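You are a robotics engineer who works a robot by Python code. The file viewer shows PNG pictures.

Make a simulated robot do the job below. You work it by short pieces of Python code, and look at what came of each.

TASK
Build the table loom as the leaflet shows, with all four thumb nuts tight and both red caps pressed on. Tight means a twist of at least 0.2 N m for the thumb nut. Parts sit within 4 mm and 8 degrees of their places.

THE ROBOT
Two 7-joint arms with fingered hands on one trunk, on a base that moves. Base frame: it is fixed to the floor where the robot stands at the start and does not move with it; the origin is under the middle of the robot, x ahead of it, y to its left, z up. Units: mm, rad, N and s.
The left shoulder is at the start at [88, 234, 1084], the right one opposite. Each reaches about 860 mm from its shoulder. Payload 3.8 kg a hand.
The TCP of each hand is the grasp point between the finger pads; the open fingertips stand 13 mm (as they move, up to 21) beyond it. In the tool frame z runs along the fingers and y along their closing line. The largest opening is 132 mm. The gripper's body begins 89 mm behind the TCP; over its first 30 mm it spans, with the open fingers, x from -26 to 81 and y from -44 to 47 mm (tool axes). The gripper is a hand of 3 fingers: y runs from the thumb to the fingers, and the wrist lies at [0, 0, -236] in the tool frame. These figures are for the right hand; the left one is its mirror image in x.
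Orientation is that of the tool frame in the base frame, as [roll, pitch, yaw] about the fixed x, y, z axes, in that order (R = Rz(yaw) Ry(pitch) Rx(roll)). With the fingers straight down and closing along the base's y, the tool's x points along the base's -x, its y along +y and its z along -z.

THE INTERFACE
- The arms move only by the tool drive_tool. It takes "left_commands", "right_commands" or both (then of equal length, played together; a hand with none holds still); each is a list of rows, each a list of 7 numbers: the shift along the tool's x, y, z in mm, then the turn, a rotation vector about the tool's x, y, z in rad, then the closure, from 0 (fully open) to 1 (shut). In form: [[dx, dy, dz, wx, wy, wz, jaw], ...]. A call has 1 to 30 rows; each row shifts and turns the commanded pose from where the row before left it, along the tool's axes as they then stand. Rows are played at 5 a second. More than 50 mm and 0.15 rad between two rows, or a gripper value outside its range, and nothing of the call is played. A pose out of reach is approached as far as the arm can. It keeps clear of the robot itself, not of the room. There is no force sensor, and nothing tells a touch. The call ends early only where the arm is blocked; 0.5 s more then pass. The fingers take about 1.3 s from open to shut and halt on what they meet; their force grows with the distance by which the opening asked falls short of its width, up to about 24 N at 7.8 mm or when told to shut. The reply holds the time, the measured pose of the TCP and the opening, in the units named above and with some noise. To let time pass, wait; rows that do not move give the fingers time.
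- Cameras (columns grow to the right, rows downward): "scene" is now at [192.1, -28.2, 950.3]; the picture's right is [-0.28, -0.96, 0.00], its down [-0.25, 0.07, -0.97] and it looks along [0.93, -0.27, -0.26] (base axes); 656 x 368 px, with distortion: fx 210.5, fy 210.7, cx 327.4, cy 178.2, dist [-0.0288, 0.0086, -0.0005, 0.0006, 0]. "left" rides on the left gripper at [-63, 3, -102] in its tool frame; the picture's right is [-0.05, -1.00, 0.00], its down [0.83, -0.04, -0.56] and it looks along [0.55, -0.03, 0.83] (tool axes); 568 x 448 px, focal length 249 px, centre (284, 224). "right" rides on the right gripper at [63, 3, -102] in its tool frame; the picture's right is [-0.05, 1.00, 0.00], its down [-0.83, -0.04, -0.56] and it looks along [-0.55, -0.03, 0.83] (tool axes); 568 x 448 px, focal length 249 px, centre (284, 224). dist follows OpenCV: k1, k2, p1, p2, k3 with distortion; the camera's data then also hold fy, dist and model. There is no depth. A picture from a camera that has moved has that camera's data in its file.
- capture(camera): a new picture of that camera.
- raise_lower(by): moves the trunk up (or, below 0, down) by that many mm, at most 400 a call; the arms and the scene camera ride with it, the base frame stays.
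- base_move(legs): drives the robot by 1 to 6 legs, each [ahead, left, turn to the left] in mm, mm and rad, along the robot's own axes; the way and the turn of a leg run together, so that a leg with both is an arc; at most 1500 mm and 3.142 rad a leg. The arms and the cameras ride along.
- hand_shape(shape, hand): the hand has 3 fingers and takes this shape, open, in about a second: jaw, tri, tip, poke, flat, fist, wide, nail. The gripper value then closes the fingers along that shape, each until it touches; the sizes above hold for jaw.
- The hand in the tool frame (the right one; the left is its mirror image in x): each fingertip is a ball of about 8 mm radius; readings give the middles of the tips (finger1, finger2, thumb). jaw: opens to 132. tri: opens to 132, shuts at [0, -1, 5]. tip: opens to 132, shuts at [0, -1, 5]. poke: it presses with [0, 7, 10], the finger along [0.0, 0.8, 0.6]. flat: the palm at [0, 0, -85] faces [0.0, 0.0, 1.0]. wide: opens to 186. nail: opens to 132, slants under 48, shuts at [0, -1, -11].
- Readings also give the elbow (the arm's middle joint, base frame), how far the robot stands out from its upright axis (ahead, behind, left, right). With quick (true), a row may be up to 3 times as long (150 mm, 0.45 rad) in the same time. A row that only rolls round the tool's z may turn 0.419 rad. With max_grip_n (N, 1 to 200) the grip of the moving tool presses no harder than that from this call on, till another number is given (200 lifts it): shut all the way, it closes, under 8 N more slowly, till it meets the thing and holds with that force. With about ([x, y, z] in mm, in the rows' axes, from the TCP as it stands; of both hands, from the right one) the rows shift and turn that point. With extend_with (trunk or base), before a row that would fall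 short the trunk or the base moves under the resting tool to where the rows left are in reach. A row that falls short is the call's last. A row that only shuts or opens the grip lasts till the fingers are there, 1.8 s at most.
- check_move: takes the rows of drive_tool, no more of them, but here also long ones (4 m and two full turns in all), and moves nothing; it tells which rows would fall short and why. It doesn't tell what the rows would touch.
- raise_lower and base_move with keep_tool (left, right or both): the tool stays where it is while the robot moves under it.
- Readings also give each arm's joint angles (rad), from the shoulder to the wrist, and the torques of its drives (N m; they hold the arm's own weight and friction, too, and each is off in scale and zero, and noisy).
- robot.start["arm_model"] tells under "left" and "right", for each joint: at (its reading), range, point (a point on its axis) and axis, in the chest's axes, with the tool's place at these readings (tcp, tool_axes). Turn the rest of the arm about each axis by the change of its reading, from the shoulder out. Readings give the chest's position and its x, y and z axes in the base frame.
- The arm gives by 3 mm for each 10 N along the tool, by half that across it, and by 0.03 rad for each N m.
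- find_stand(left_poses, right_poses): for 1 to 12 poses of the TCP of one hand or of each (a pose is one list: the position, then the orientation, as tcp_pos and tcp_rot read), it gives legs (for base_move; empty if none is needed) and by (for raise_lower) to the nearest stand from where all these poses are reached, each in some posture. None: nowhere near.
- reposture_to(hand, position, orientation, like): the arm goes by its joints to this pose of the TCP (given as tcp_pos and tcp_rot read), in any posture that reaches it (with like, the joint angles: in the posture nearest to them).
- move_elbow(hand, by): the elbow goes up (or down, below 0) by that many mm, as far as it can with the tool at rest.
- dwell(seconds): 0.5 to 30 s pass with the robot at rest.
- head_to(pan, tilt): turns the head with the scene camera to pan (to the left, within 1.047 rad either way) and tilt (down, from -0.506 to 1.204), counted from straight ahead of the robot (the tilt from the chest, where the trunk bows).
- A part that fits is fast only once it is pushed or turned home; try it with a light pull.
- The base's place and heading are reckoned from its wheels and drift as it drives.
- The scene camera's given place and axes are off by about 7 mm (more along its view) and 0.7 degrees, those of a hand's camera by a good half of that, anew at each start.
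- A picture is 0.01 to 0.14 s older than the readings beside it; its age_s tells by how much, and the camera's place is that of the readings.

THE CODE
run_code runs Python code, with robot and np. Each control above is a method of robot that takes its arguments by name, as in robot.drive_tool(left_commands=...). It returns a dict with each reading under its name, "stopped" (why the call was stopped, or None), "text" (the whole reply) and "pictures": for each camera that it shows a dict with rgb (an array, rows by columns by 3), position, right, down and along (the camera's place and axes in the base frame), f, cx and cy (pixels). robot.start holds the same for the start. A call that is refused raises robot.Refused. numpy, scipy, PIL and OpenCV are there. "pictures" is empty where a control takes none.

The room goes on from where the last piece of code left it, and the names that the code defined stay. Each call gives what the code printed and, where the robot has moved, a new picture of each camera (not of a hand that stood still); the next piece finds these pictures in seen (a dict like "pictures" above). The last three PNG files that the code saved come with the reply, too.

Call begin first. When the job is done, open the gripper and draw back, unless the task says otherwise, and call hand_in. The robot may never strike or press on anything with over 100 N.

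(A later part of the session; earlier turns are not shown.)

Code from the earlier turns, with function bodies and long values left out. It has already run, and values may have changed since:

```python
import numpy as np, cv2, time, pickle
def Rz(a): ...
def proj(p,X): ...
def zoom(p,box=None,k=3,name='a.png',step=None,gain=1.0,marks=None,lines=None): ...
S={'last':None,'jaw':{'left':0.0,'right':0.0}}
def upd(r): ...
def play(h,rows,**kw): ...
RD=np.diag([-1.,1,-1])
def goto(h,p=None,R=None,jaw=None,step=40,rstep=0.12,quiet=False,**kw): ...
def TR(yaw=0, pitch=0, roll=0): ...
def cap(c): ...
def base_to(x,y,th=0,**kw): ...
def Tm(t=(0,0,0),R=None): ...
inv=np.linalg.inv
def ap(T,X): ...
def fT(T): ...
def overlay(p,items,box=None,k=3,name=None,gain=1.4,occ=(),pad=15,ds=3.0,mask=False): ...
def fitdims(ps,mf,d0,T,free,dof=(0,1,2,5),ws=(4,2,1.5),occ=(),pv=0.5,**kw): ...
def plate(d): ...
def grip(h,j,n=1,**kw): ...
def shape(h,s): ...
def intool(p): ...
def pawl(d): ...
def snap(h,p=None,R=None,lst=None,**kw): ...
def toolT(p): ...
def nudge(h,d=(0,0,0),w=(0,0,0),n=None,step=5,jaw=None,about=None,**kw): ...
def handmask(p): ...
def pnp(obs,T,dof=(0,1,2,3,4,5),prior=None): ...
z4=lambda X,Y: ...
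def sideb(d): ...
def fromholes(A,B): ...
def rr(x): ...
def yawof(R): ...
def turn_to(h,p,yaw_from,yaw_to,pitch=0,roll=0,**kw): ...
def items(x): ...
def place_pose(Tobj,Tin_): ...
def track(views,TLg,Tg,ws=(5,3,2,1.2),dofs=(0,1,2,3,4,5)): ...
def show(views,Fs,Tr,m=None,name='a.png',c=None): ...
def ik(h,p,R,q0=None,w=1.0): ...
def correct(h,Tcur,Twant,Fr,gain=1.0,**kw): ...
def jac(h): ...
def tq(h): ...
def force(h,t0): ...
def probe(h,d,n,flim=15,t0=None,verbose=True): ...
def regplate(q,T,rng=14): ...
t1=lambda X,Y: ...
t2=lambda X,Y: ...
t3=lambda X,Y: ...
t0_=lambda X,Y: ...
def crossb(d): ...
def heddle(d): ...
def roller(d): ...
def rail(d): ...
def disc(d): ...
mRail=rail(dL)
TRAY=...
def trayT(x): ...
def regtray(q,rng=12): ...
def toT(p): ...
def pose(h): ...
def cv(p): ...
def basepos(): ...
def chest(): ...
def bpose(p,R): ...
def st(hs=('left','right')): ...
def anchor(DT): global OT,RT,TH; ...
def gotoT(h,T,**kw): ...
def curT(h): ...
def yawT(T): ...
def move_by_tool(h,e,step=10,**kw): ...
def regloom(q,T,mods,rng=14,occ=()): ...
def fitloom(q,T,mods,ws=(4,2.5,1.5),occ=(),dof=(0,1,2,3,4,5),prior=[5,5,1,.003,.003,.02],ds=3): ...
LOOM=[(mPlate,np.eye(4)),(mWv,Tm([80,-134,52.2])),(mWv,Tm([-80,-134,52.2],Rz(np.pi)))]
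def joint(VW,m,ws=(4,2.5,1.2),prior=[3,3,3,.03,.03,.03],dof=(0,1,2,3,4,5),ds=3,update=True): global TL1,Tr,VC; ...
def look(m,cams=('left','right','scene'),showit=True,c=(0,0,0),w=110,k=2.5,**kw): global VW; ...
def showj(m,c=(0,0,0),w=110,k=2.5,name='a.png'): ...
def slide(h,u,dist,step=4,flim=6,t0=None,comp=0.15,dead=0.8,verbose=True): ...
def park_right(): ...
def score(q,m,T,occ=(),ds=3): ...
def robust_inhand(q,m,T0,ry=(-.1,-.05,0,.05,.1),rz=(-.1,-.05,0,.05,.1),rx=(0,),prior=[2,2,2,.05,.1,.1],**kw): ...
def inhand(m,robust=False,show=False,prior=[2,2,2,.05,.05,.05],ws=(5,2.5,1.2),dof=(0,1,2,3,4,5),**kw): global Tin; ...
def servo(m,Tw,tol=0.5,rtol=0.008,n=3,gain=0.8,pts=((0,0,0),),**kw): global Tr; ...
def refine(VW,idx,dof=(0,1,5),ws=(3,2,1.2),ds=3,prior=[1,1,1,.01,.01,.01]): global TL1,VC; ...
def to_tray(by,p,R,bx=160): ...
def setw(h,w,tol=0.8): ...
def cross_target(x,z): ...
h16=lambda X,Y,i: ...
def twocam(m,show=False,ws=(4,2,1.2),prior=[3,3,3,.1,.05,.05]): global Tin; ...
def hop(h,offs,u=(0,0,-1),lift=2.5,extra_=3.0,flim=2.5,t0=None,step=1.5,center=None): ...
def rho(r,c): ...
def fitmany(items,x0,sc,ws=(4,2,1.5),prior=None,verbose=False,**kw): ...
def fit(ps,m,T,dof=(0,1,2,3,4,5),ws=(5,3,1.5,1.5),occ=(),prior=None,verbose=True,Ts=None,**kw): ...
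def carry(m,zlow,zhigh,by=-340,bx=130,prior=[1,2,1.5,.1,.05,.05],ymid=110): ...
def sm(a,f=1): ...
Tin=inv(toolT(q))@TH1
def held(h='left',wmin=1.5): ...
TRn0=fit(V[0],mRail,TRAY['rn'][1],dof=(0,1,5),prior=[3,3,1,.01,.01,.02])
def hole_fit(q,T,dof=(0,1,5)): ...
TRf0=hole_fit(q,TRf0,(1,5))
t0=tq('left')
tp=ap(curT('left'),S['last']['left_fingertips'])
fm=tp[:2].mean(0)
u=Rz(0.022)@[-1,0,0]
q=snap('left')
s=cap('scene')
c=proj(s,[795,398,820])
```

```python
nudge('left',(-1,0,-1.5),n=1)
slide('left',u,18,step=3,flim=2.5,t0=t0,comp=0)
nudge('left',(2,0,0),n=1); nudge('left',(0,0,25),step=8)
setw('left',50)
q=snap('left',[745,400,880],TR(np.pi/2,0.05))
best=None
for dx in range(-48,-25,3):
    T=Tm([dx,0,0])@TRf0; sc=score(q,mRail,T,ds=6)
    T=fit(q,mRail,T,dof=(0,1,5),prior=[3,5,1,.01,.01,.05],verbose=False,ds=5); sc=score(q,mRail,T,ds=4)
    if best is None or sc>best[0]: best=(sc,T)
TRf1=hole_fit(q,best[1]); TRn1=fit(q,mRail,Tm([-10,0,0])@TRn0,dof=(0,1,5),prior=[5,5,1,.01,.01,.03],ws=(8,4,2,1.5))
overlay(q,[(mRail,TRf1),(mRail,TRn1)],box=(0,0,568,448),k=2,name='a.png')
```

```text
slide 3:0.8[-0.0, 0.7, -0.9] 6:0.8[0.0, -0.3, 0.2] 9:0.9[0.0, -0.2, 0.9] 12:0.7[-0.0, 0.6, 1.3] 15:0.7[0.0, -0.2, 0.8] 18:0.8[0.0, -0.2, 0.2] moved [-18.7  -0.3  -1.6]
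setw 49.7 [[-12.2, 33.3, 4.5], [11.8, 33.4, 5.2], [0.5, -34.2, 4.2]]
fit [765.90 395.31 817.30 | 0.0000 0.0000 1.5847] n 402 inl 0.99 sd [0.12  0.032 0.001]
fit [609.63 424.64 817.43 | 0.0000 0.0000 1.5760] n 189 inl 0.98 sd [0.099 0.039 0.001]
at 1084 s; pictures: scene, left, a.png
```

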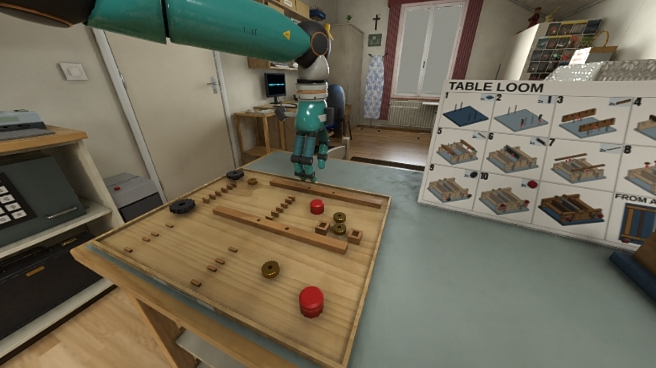

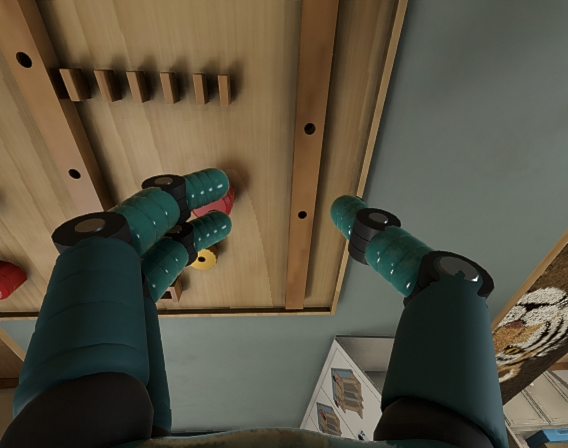

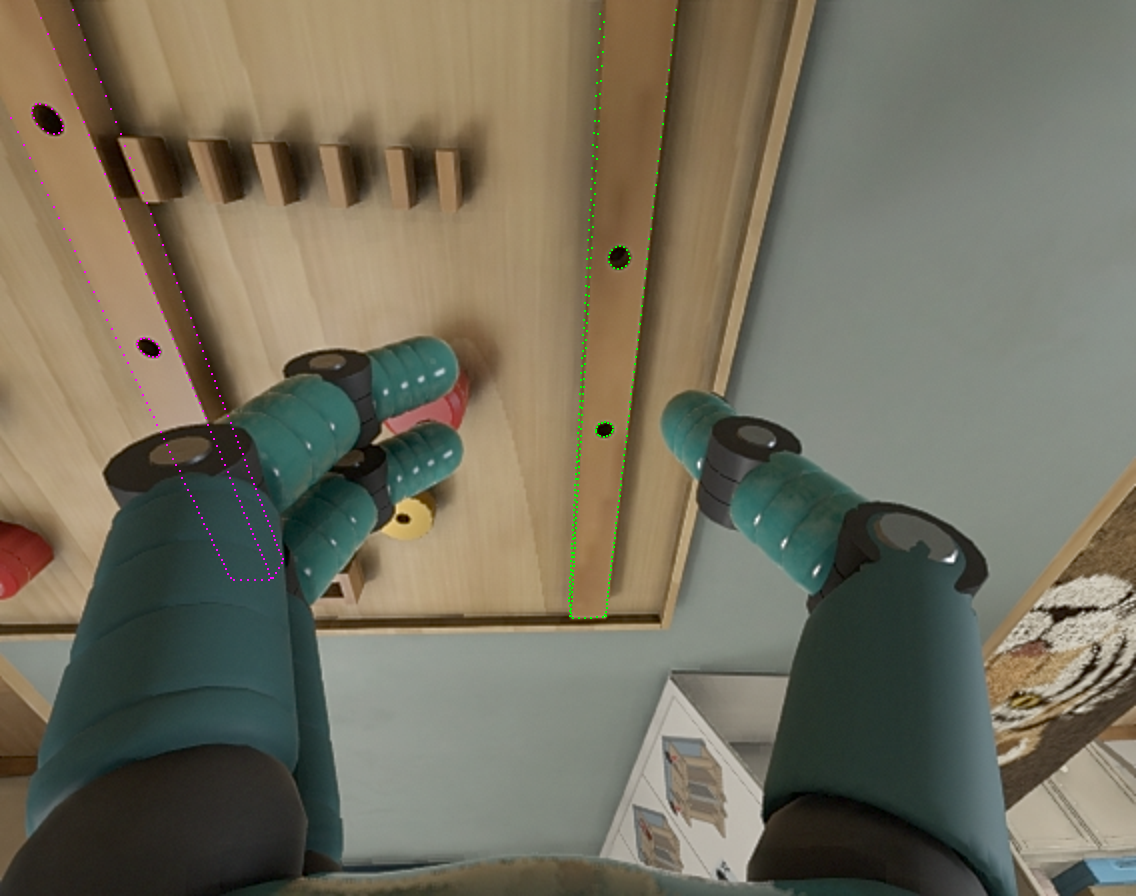

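```python
DTt=TRn1@inv(TRn0); TRAY.pop('rf'); TRAY['rn']=(mRail,TRn1)
PARTS={k:ap(DTt,v) for k,v in dict(n1=(750.5,587.7,818.5),n2=(693.2,318.4,818.5),n3=(659.6,306.5,818.5),n4=(534.8,365.8,818.5),w1=(758,656,822),w2=(589.6,635.7,822),c1=(708.3,374.8,826.5),c2=(514.1,289.3,826.5)).items()}
def grab_rail(T,off=-28,N=8):
    global Tin
    G=T@Tm([off,0,2.0],RD); print(ik('left',G[:3,3],G[:3,:3]))
    setw('left',27); gotoT('left',Tm([0,0,20])@G,step=15)
    q=snap('left'); T=hole_fit(q,T); G=T@Tm([off,0,2.0],RD)
    e=inv(toolT(q))@Tm([0,0,20])@G; print(fT(e)); move_by_tool('left',e)
    nudge('left',(0,0,-14),step=7); t0=tq('left')
    slide('left',(0,0,-1),8,step=1,flim=2.8,t0=t0,comp=0); nudge('left',(0,0,0.8),n=1)
    q=snap('left'); T=hole_fit(q,T); e=inv(toolT(q))@T@Tm([off,0,2.0],RD); print(fT(e),ap(toolT(q),q['tips'])[:,2]); nudge('left',toolT(q)[:3,:3]@[0,e[1,3]+0.3,0],n=1)
    grip('left',1.0,n=1,max_grip_n=N); print(force('left',t0).round(1))
    q=snap('left'); T=hole_fit(q,T); Tin=inv(toolT(q))@T
    nudge('left',(0,0,15),step=4); held()
    return twocam(mRail,show=True,prior=[2,2,2,.08,.05,.05])
q=grab_rail(TRf1)
```

```text
(array([ 1.39,  0.48, -1.28,  0.63, -1.66,  1.35,  0.42]), 0.0)
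setw 26.5 [[-12.4, 21.0, 4.4], [12.0, 20.8, 4.7], [-0.1, -21.8, 4.8]]
goto left [765.  366.8 840.2] err [-1.3 -0.5  0.9] [-0.     0.004 -0.   ] w 26.6
fit [766.24 395.29 817.30 | 0.0000 0.0000 1.5851] n 231 inl 1.00 sd [0.099 0.032 0.001]
[-0.11 -0.78 -0.02 | 0.0007 0.0021 -0.0005]
slide 1:0.2[0.0, 0.1, 0.0] 2:0.3[0.2, -0.3, 0.0] 3:-0.1[0.1, 0.3, 0.0] 4:0.3[0.2, 0.2, 0.0] 5:0.1[-0.0, 0.0, 0.0] 6:2.8[-0.5, 0.3, 0.0] moved [-1.1  1.4 -4.6]
fit [765.69 395.30 817.30 | 0.0000 0.0000 1.5844] n 226 inl 0.94 sd [0.112 0.032 0.001]
[-0.23 1.64 1.44 | 0.0001 0.0012 -0.0005] [815.553 816.024 815.935]
grip left 1.0 w 13.5 [[-12.8, 14.4, 5.4], [11.8, 14.5, 5.3], [-0.4, -17.3, 4.8]] 
[ 0.8 -0.   0.5  0.  -0.  -0. ]
fit [765.75 395.48 817.30 | 0.0000 0.0000 1.5850] n 204 inl 0.95 sd [0.092 0.033 0.001]
t 1095.6 inhand [-27.79 -0.97 3.43 | 0.0041 0.0076 -0.0011] [ 0.7 -0.3  0.2] 14.6 [[-11.7, 15.4, 4.7], [11.8, 14.5, 5.3], [0.2, -16.2, 4.1]]
at 1096 s; pictures: scene, left, b.png
```

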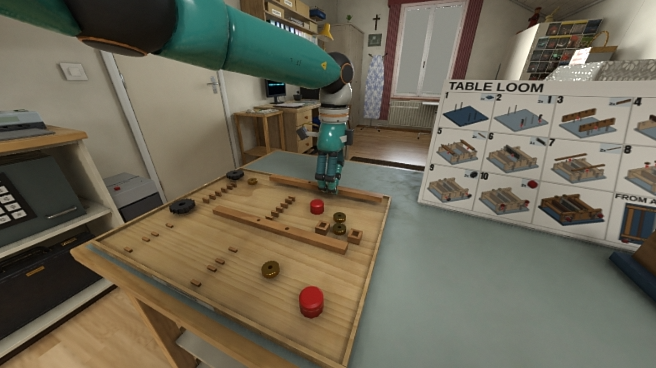

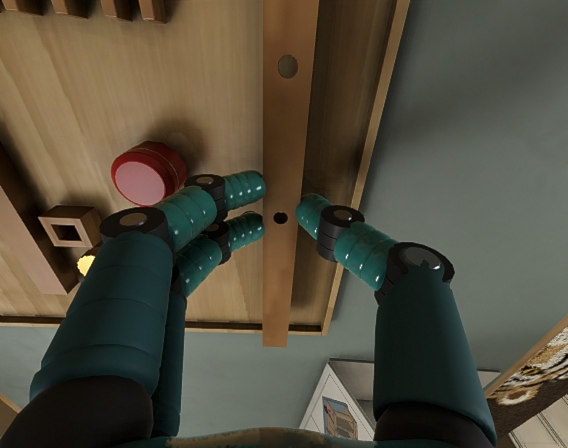

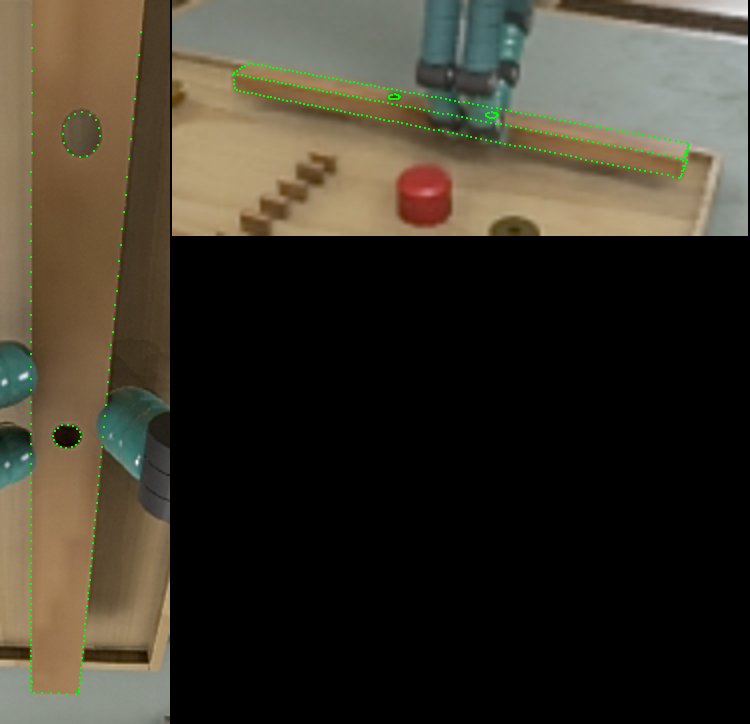

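```python
def regrasp_on_rim(dx=0,yrim=248.5):
    global Tin
    p=pose('left')[0]; nudge('left',(0,0,4),n=1); nudge('left',(dx,yrim+27-p[1],0),step=12); held()
    Tc=curT('left')@Tin; print(fT(Tc))
    nudge('left',w=(-0.035,0,0),n=1)
    t0=tq('left'); Tc=curT('left')@Tin; zb=ap(Tc,[-55,0,-12])[2]; print('bottom at rim',zb)
    slide('left',(0,0,-1),zb-813.4+1.0,step=2,flim=2.8,t0=t0,comp=0)
    play('left',[[0,0,0,0,0,0,1-25/132.]]*2)
    slide('left',(0,0,-1),5.0,step=1.25,flim=2.8,t0=t0,comp=0)
    q=snap('left'); print(ap(toolT(q),q['tips']))
    grip('left',1.0,n=1,max_grip_n=9); print(force('left',t0).round(1))
    Tin=Tm([0,0,-5])@Tin
    nudge('left',(0,0,12),w=(0.035,0,0),step=4); held()
    return twocam(mRail,show=True,prior=[2,2,2,.08,.05,.05],ws=(6,3,1.5))
q=regrasp_on_rim(-10)
```

```text
[756.90 303.22 835.82 | -0.0064 0.0024 1.5855]
bottom at rim 825.1072371249027
slide 2:-0.4[-0.1, 0.4, 0.0] 4:0.1[-0.0, 0.3, 0.0] 6:-0.7[-0.0, 0.4, 0.0] 8:-0.6[-0.1, 0.3, 0.0] 10:0.3[-0.2, 0.6, 0.0] 12:-0.4[-0.1, 0.3, 0.0] 13:0.4[-0.2, 0.7, 0.0] moved [ -1.8  -1.8 -11.3]
slide 1:0.6[-0.1, 0.6, 0.0] 2:0.3[-0.1, 0.5, 0.0] 4:0.5[-0.1, 0.4, 0.0] 5:0.7[-0.1, 0.4, 0.0] moved [ 1.  1. -5.]
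[[736.049 288.179 817.024]
 [735.25  263.297 818.277]
 [776.107 275.72  818.77 ]]
grip left 1.0 w 15.0 [[-12.1, 16.4, 5.2], [11.5, 15.2, 4.0], [-0.1, -14.8, 3.6]] 
[ 0.2  0.5 -0.3 -0.1  0.   0. ]
t 1108.6 inhand [-28.21 0.20 -1.54 | 0.0933 0.0071 0.0032] [ 0.1  0.5 -0.7] 14.9 [[-12.1, 16.4, 5.2], [11.5, 15.2, 4.0], [-0.1, -14.8, 3.6]]
at 1109 s; pictures: scene, left, b.png
```

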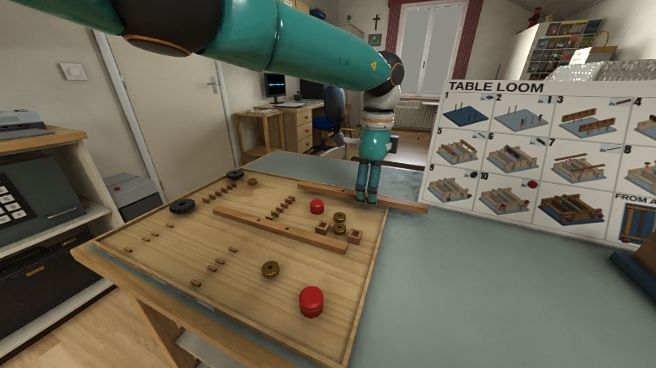

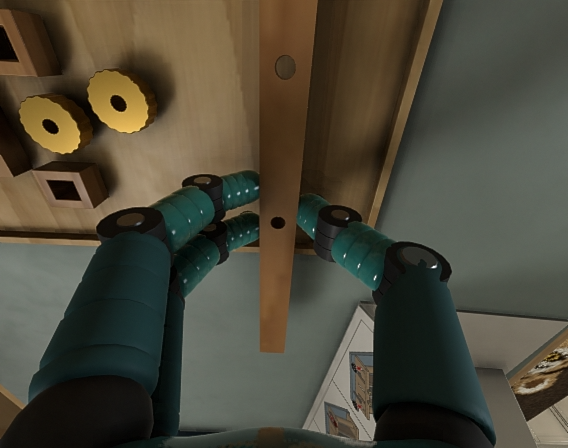

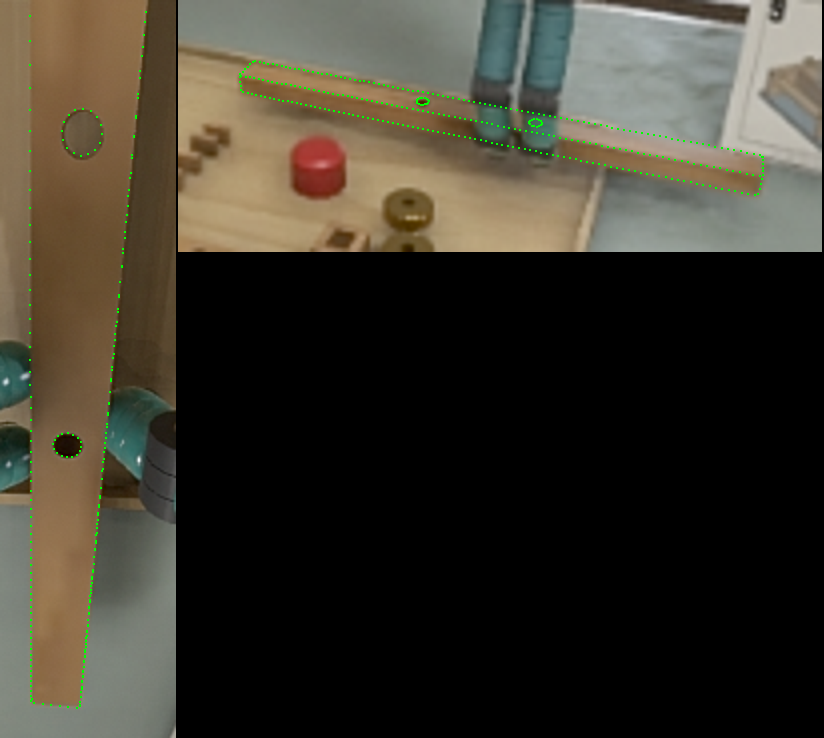

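```python
nudge('left',(0,0,35),step=10); held()
goto('left',[590,380,880],TR(np.pi/2),step=20,quiet=True); held()
goto('left',[590,380,880],TR(0),step=20,rstep=0.08,quiet=True); held()
q=twocam(mRail,prior=[2,2,2,.08,.05,.05])
p=pose('left')[0]; b=basepos()[0]; base_to(140,b[1]-(p[1]-60)); held()
p=pose('left')[0]; nudge('left',(0,0,950-p[2]),step=15); held()
p=pose('left')[0]; b=basepos()[0]; base_to(135,b[1]-146-p[1]); held()
upd(robot.head_to(pan=0.4,tilt=0.45))
nudge('left',(586-pose('left')[0][0],0,0),step=10)
q=twocam(mRail,prior=[2,2,2,.08,.05,.05],show=True); st()
TL1=Tm([614,-257,817.4],Rz(-0.019))
TL1=regloom(q,TL1,LOOM,occ=[(mRail,toolT(q)@Tin)])
overlay(q,[(mRail,toolT(q)@Tin)]+[(a,TL1@b) for a,b in LOOM],box=(0,0,568,448),k=2,name='a.png')
```

```text
t 1117.8 inhand [-27.83 0.14 -0.68 | 0.0871 0.0168 0.0030] [ 0.6 -0.9 -0.3] 14.8 [[-12.1, 16.4, 5.2], [11.5, 15.2, 4.0], [-0.1, -14.8, 3.6]]
base (array([ 137.742, -152.743]), np.float64(-0.0012154598726508703)) 
base (array([ 135.98 , -348.948]), np.float64(0.0017845401273491324)) 
t 1128.0 inhand [-28.21 -0.05 -1.09 | 0.0866 0.0188 -0.0030] [ 1.1 -0.3  0.7] 14.3 [[-11.9, 15.0, 4.7], [11.6, 15.1, 4.8], [-0.1, -14.8, 3.6]]
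left [ 586.5 -145.9  955.3] x [-1.     0.014  0.004] z [-0.004  0.003 -1.   ] w 14.3 jaw q [1.454, 1.089, -1.246, 1.805, -1.536, 1.513, -0.56] elb [ 409.   88. 1209.]
right [ 480.8 -614.7 1092.3] x [-0.006 -0.921 -0.389] z [-0.004  0.389 -0.921] w 132.1 jaw q [0.819, 1.337, -0.15, 2.059, 1.976, -1.763, -2.178] elb [ 293. -884. 1161.]
t 1128.0 base [ 136.  -349.3] 0.002 trunk [-482.0, 0.0]
  loom left [613.50 -270.34 817.40 | 0.0000 0.0000 -0.0200]
at 1128 s; pictures: scene, right, left, b.png, a.png
```

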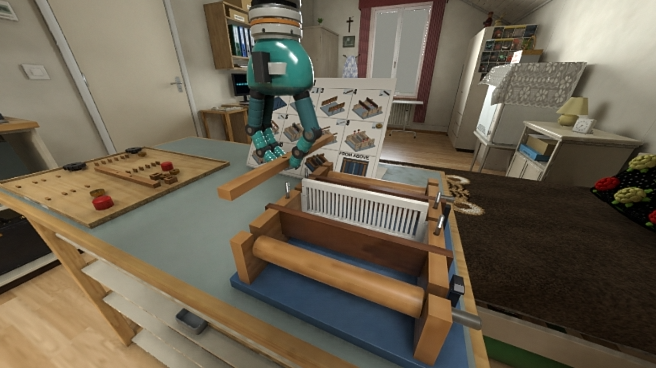

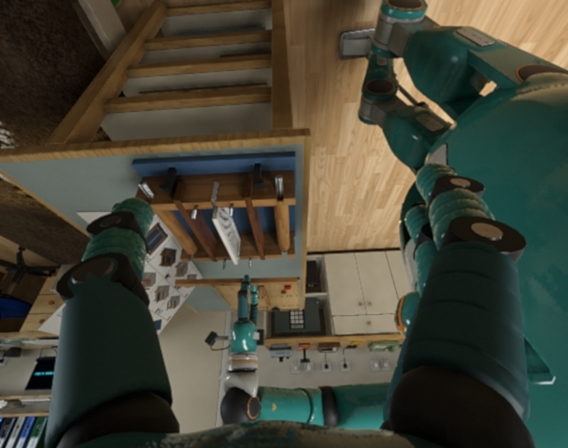

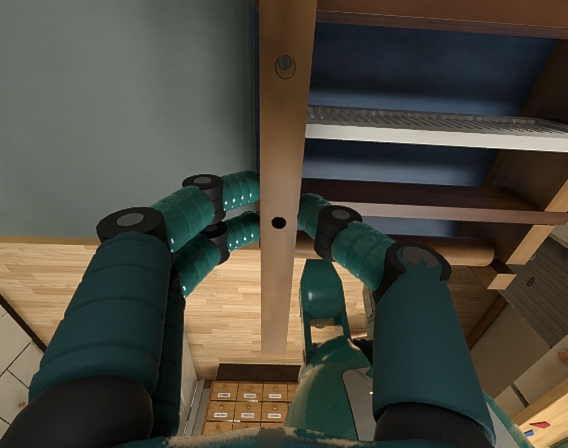

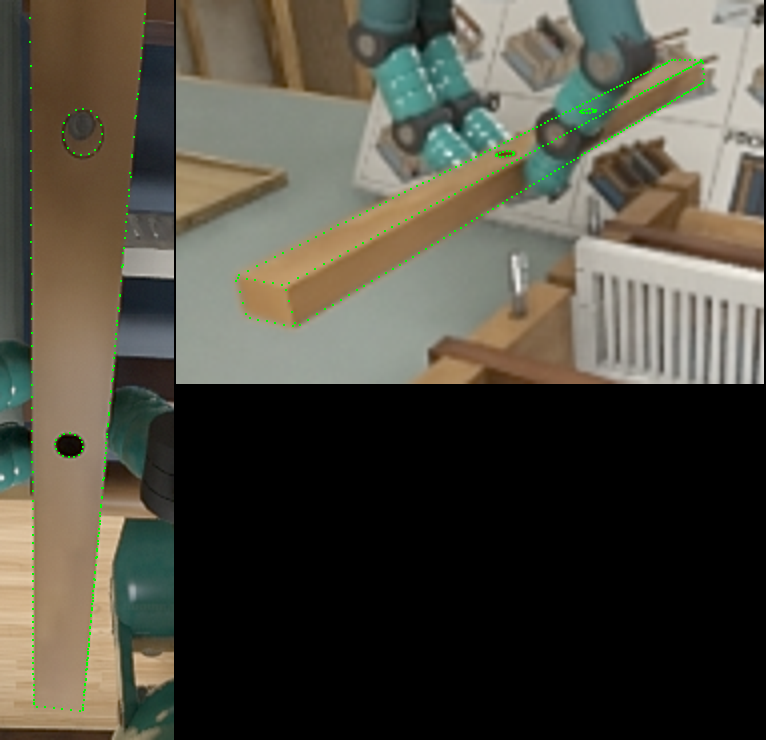

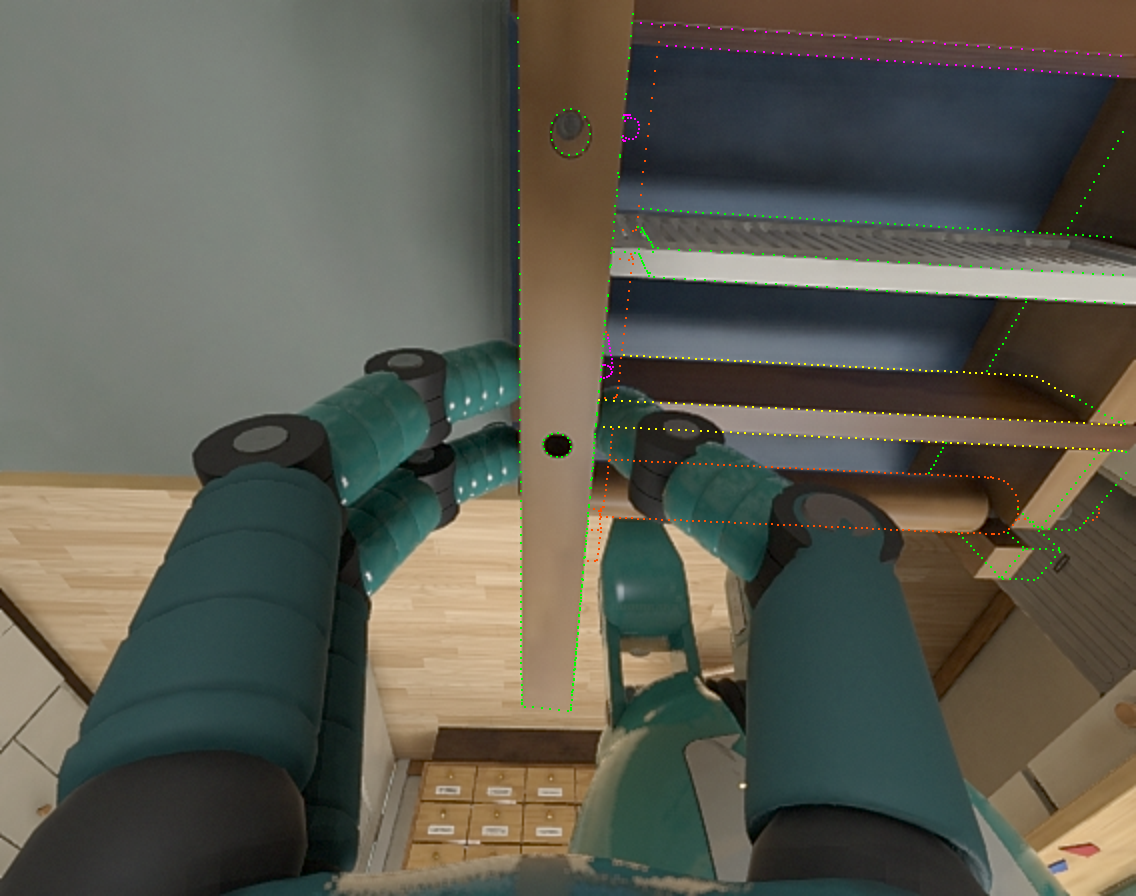

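```python
goto('right',[600,-430,1000],TR(np.pi/2,0,0.45),quiet=True,step=30)
TL1=Tm([613.6,-256,817.4],Rz(-0.02)); TL1=fitloom(cap('scene'),TL1,LOOM,dof=(0,1,5),ws=(5,3,1.5))
Tr=inv(TL1)@curT('left')@Tin
look(mRail,c=(0,0,-20),w=100)
```

```text
loom scene [612.21 -256.46 817.40 | 0.0000 0.0000 -0.0155]
part [-0.69 110.22 138.57 | -0.0380 0.0261 0.0105] sd [0.099 0.147 0.095 0.008 0.001 0.001]
loom [613.60 -256.67 817.40 | 0.0000 0.0000 -0.0189] cams [[-0.3, -0.3, -0.1], [0.2, 0.4, -0.2], [1.4, 0.9, -0.4]]
at 1131 s; pictures: scene, right, a.png
```

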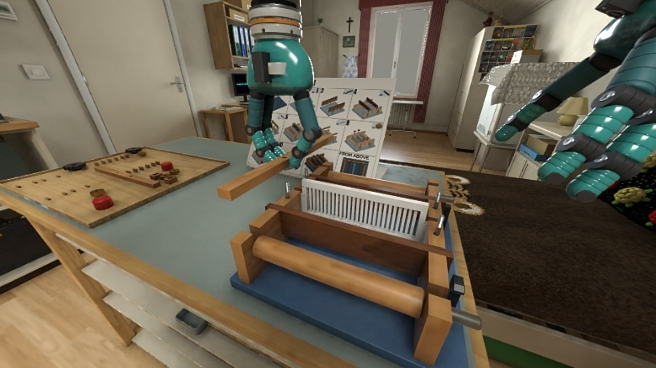

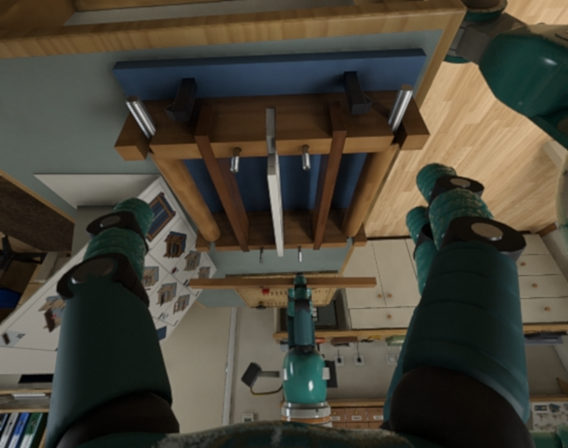

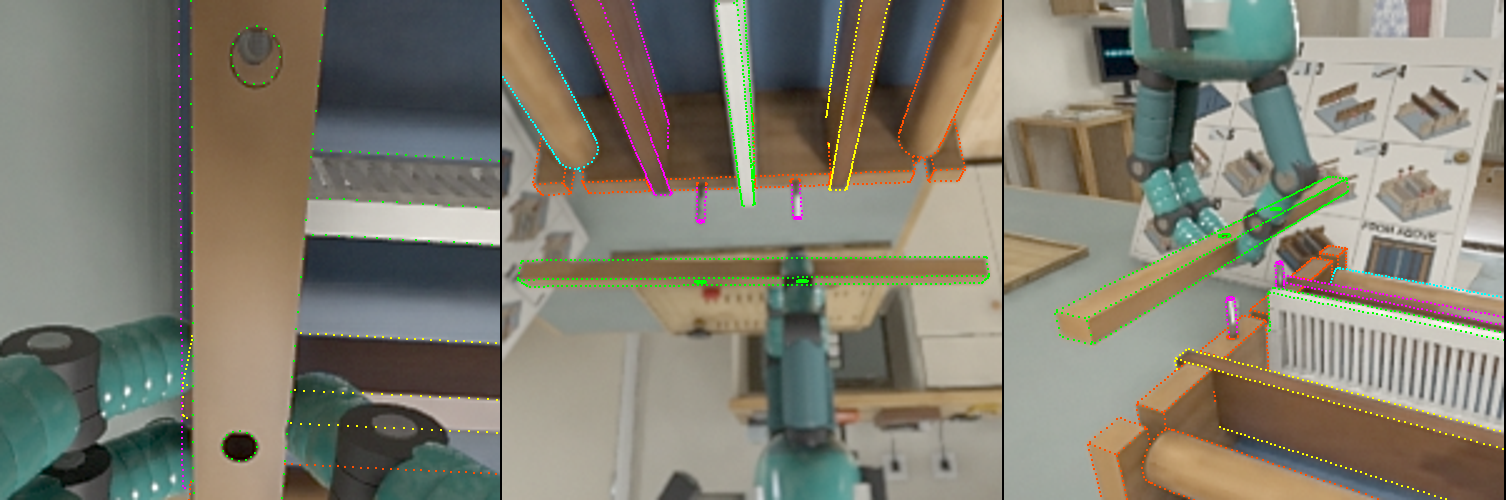

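```python
RODS=[ap(LOOM[0][1],c[1]) for c in LOOM[0][0].cyl]; print(RODS)
def rail_target(sy,z):
    r=[p for p in RODS if p[1]*sy>0]; return Tm([(r[0][0]+r[1][0])/2,r[0][1],z])
pts=((32,0,-12),(-32,0,-12))
ok=servo(mRail,rail_target(1,118),pts=pts,tol=0.4,gain=0.9,n=1,prior=[3,3,3,.05,.03,.03])
ok=servo(mRail,rail_target(1,113),pts=pts,tol=0.35,rtol=0.02,gain=0.7,n=3,prior=[3,3,3,.05,.03,.03]); print(ok)
showj(mRail,c=(0,0,-20),w=100)
v=VC[0]; c=proj(v,ap(TL1@Tr,[32,0,0])); zoom(v,np.r_[c-25,c+25],12,'b.png',gain=1.6)
```

```text
[array([ -32. , -110. ,   96.5]), array([-32. , 110. ,  96.5]), array([  32. , -110. ,   96.5]), array([ 32. , 110. ,  96.5])]
part [0.24 110.01 119.19 | 0.0181 -0.0011 0.0023] sd [0.108 0.127 0.106 0.009 0.001 0.001]
loom [612.77 -256.65 817.40 | 0.0000 0.0000 -0.0179] cams [[0.0, -0.3, -0.1], [-0.2, 0.4, -0.2], [0.7, 0.7, -0.3]]
  servo err [[0.26, 0.3, 1.23], [0.26, 0.16, 1.15]] [ 0.018 -0.001  0.002]
part [0.35 110.11 112.48 | 0.0152 -0.0039 0.0022] sd [0.107 0.115 0.104 0.008 0.001 0.001]
loom [613.13 -257.09 817.40 | 0.0000 0.0000 -0.0177] cams [[-0.2, -0.4, 0.6], [0.1, 0.8, -0.4], [1.1, 0.2, -0.3]]
  servo err [[0.4, 0.37, -0.39], [0.4, 0.22, -0.65]] [ 0.015 -0.004  0.002]
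part [0.31 109.81 113.17 | -0.0015 0.0006 -0.0066] sd [0.109 0.127 0.105 0.008 0.001 0.001]
loom [613.43 -257.05 817.40 | 0.0000 0.0000 -0.0179] cams [[-0.3, -0.4, 0.3], [0.3, 0.7, -0.4], [1.3, 0.3, -0.3]]
  servo err [[0.31, -0.42, 0.15], [0.31, -0.0, 0.19]] [-0.002  0.001 -0.007]
part [-0.65 109.71 112.01 | 0.0013 0.0009 0.0021] sd [0.104 0.13  0.108 0.009 0.001 0.001]
loom [613.16 -256.80 817.40 | 0.0000 0.0000 -0.0179] cams [[-0.1, -0.6, -0.2], [0.0, 1.0, -0.4], [1.1, 0.5, -0.3]]
  servo err [[-0.66, -0.21, -1.02], [-0.66, -0.34, -0.96]] [0.001 0.001 0.002]
False
at 1137 s; pictures: scene, left, a.png, b.png
```

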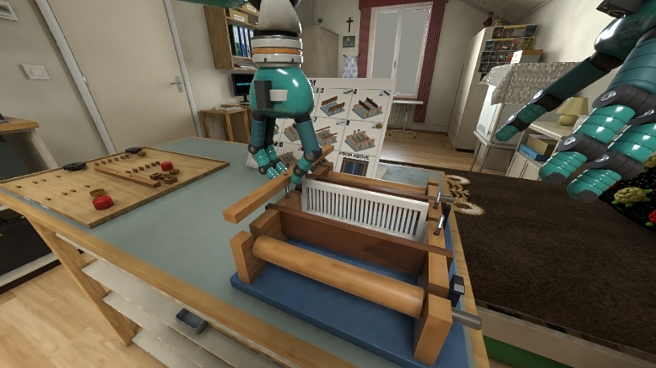

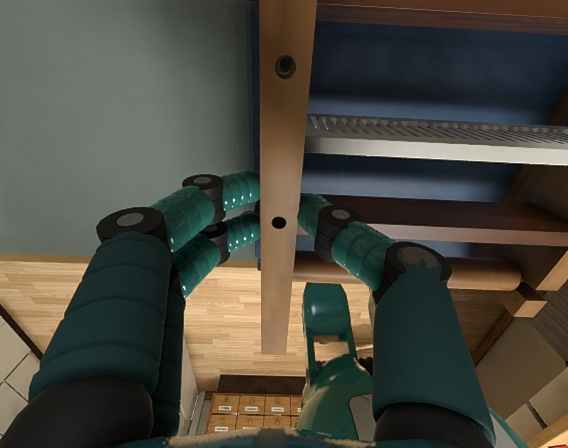

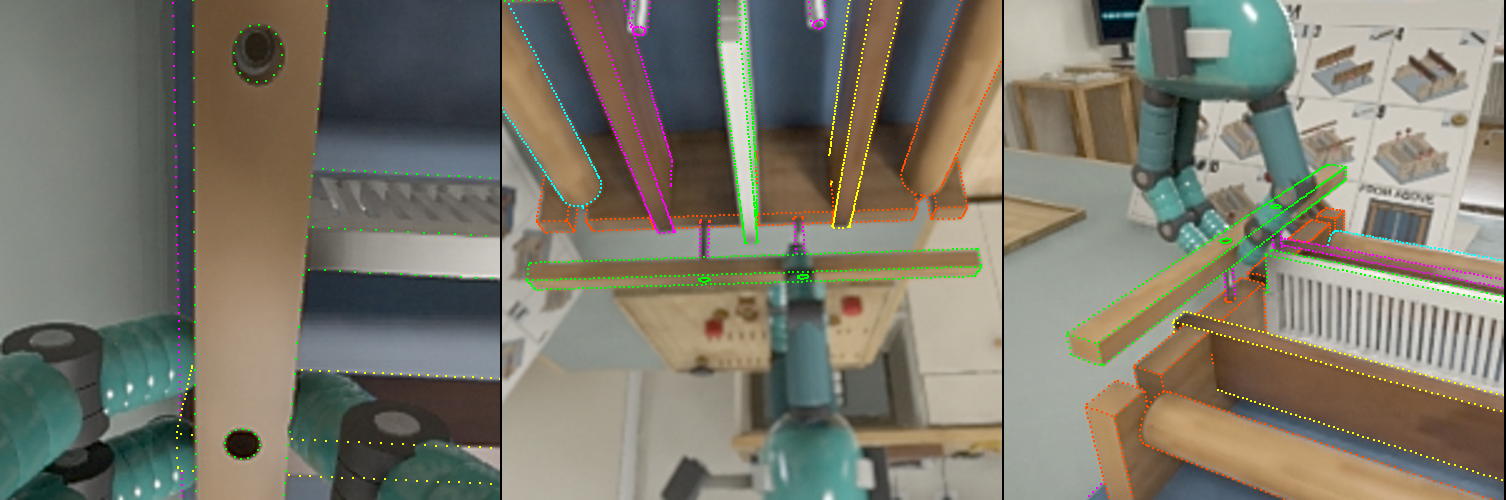

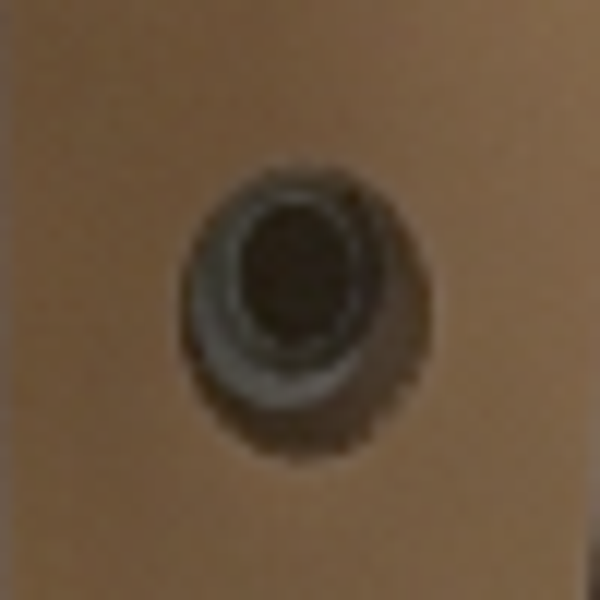

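```python
nudge('left',(0.6,0.05,0),n=1); t0=tq('left')
d,ax=slide('left',(0,0,-1),10,step=1.25,flim=3.5,t0=t0,comp=0.0)
Tr=Tm([0.6,0,-d+0.5])@Tr
look(mRail,c=(0,0,-20),w=100,prior=[3,3,3,.05,.03,.03])
```

```text
slide 1:0.5[-0.3, -0.2, 0.0] 2:1.0[-0.1, -0.3, 0.0] 4:-0.3[0.6, -0.1, 0.0] 5:0.3[-0.3, 0.0, 0.0] 6:0.3[-0.2, -0.0, 0.0] 8:0.0[0.2, -0.0, 0.0] 9:0.1[-0.0, -0.2, 0.0] 10:0.1[0.0, -0.1, 0.0] moved [-0.6 -1.  -9.7]
part [0.05 110.04 102.51 | -0.0064 0.0017 0.0013] sd [0.102 0.117 0.11  0.009 0.001 0.001]
loom [612.60 -256.98 817.40 | 0.0000 0.0000 -0.0173] cams [[0.1, -0.4, -0.0], [-0.3, 0.8, -0.4], [0.6, 0.3, -0.2]]
at 1142 s; pictures: scene, left, a.png
```

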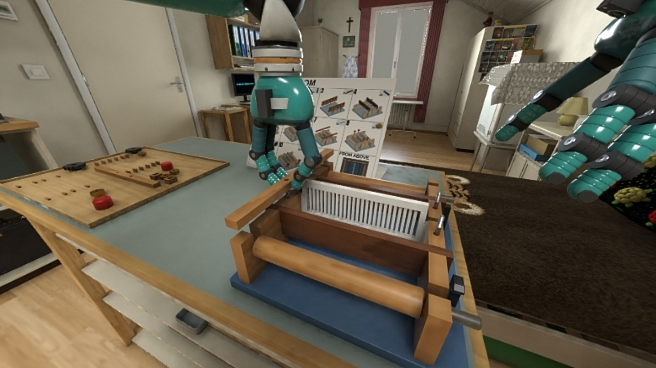

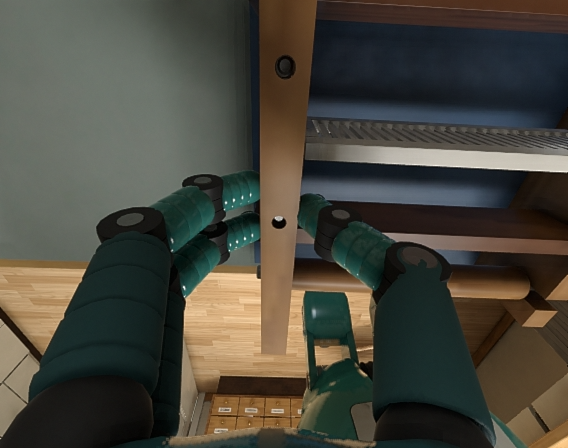

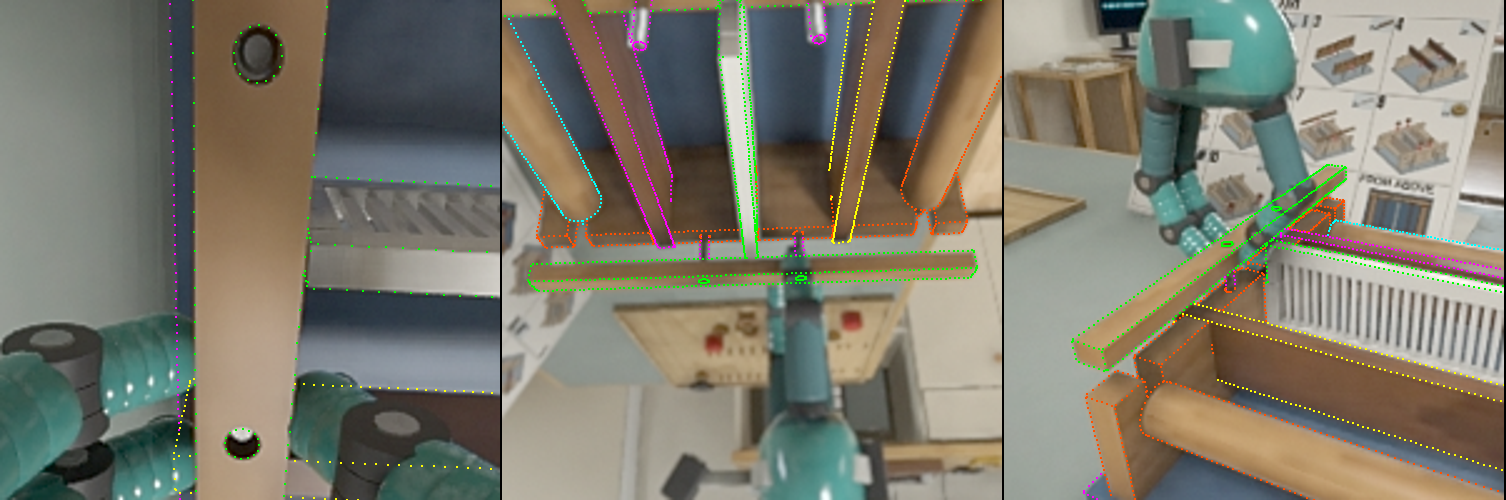

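```python
RLP=[3,3,3,.05,.03,.03]
d,ax=slide('left',(0,0,-1),Tr[2,3]-82+1.5,step=2,flim=4.5,t0=t0,comp=0.0)
Tr=Tm([0,0,-d+1])@Tr
look(mRail,c=(0,0,-20),w=100,prior=RLP)
if abs(Tr[2,3]-82.2)<1.2:
    nudge('left',(0,0,0.7),n=1)
    play('left',[[0,0,0,0,0,0,1-30/132.]]*3); print(S['last']['left_gripper_width'])
    nudge('left',(0,0,30),step=6); nudge('left',(0,0,50),step=15)
    look(mRail,c=(0,0,-20),w=100,prior=RLP); LOOM.append((mRail,Tr.copy()))
```

```text
slide 2:0.4[-0.0, -0.1, 0.0] 4:0.7[-0.2, -0.0, 0.0] 6:0.1[0.1, -0.0, 0.0] 8:0.2[0.4, -0.5, 0.0] 10:0.5[0.2, 0.3, 0.0] 12:0.0[-0.1, 0.0, 0.0] 14:-0.1[-0.1, -0.2, 0.0] 16:-0.2[-0.2, -0.2, 0.0] 18:1.1[-0.6, -0.1, 0.0] 20:-0.4[-0.3, -0.9, 0.0] 22:1.6[-0.5, -0.2, 0.0] 22:1.7[0.3, -0.1, 0.0] moved [  0.8   0.3 -20.7]
part [1.22 110.24 81.95 | 0.0045 0.0009 0.0041] sd [0.131 0.082 0.121 0.009 0.001 0.001]
loom [612.96 -256.76 817.40 | 0.0000 0.0000 -0.0175] cams [[-0.2, -0.6, 0.0], [0.1, 1.1, -0.4], [1.0, 0.6, -0.1]]
28.6
part [1.33 110.27 81.89 | 0.0029 0.0009 0.0043] sd [0.134 0.088 0.126 0.008 0.001 0.001]
loom [613.50 -256.76 817.40 | 0.0000 0.0000 -0.0179] cams [[-0.4, -0.6, -0.0], [0.4, 1.1, -0.4], [1.5, 0.6, -0.2]]
at 1153 s; pictures: scene, left, a.png
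```

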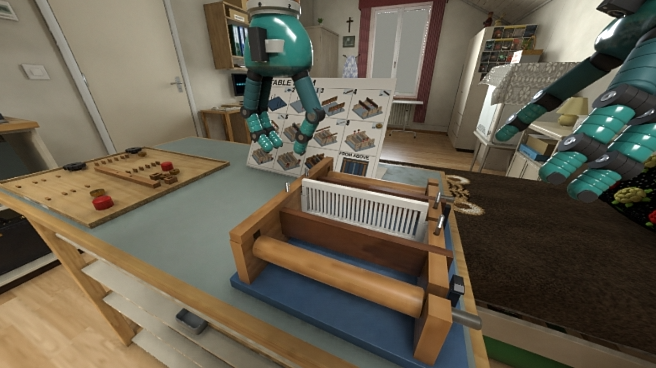

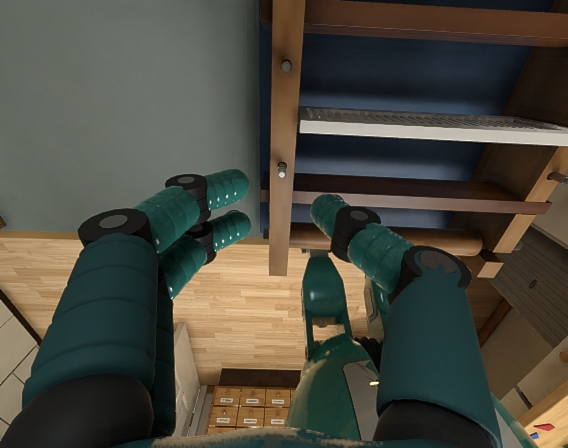

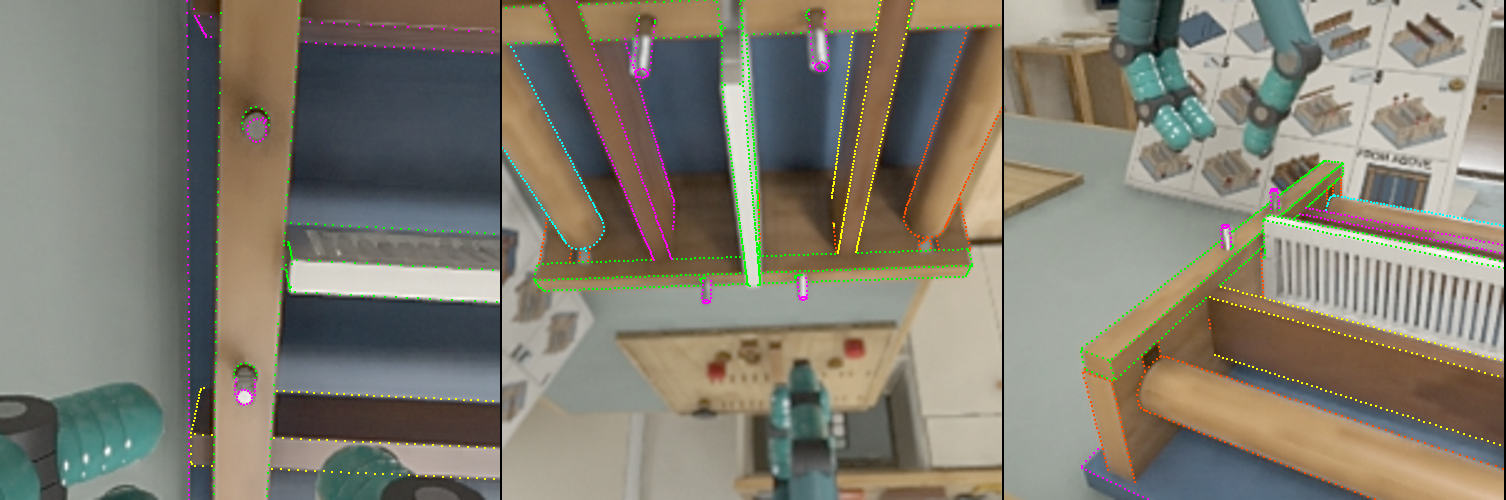

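```python
park_right(); goto('left',[590,pose('left')[0][1],990],TR(np.pi/2),quiet=True); setw('left',50)
upd(robot.head_to(pan=0.4,tilt=0.5))
q=to_tray(170,[620,430,900],TR(np.pi/2),bx=150)
q=snap('left'); TRn1=hole_fit(q,TRAY['rn'][1])
mNut=disc(dict(R=13,H=12,r=3,ch=0.3)); mWh=disc(dict(R=23,H=10,r=6.2)); mCap=disc(dict(R=15,H=21,ch=1.5))
overlay(q,[(mRail,TRn1)]+[({'n':mNut,'w':mWh,'c':mCap}[k[0]],Tm(v)) for k,v in PARTS.items()],box=(0,0,568,448),k=2.5,name='a.png')
```

```text
goto right [ 482.8 -606.  1089.6] err [-3.2  3.3 -0.4] [-0.001 -0.003 -0.004] w 132.1
setw 50.2 [[-12.4, 33.9, 4.2], [12.5, 32.5, 4.5], [0.1, -34.8, 5.1]]
base (array([148.661, 166.5  ]), np.float64(0.0017845401273491324)) 
tray [-2.703 -3.085 -0.004]
fit [609.65 424.60 817.43 | 0.0000 0.0000 1.5761] n 404 inl 1.00 sd [0.132 0.035 0.001]
at 1169 s; pictures: scene, right, left, a.png
```

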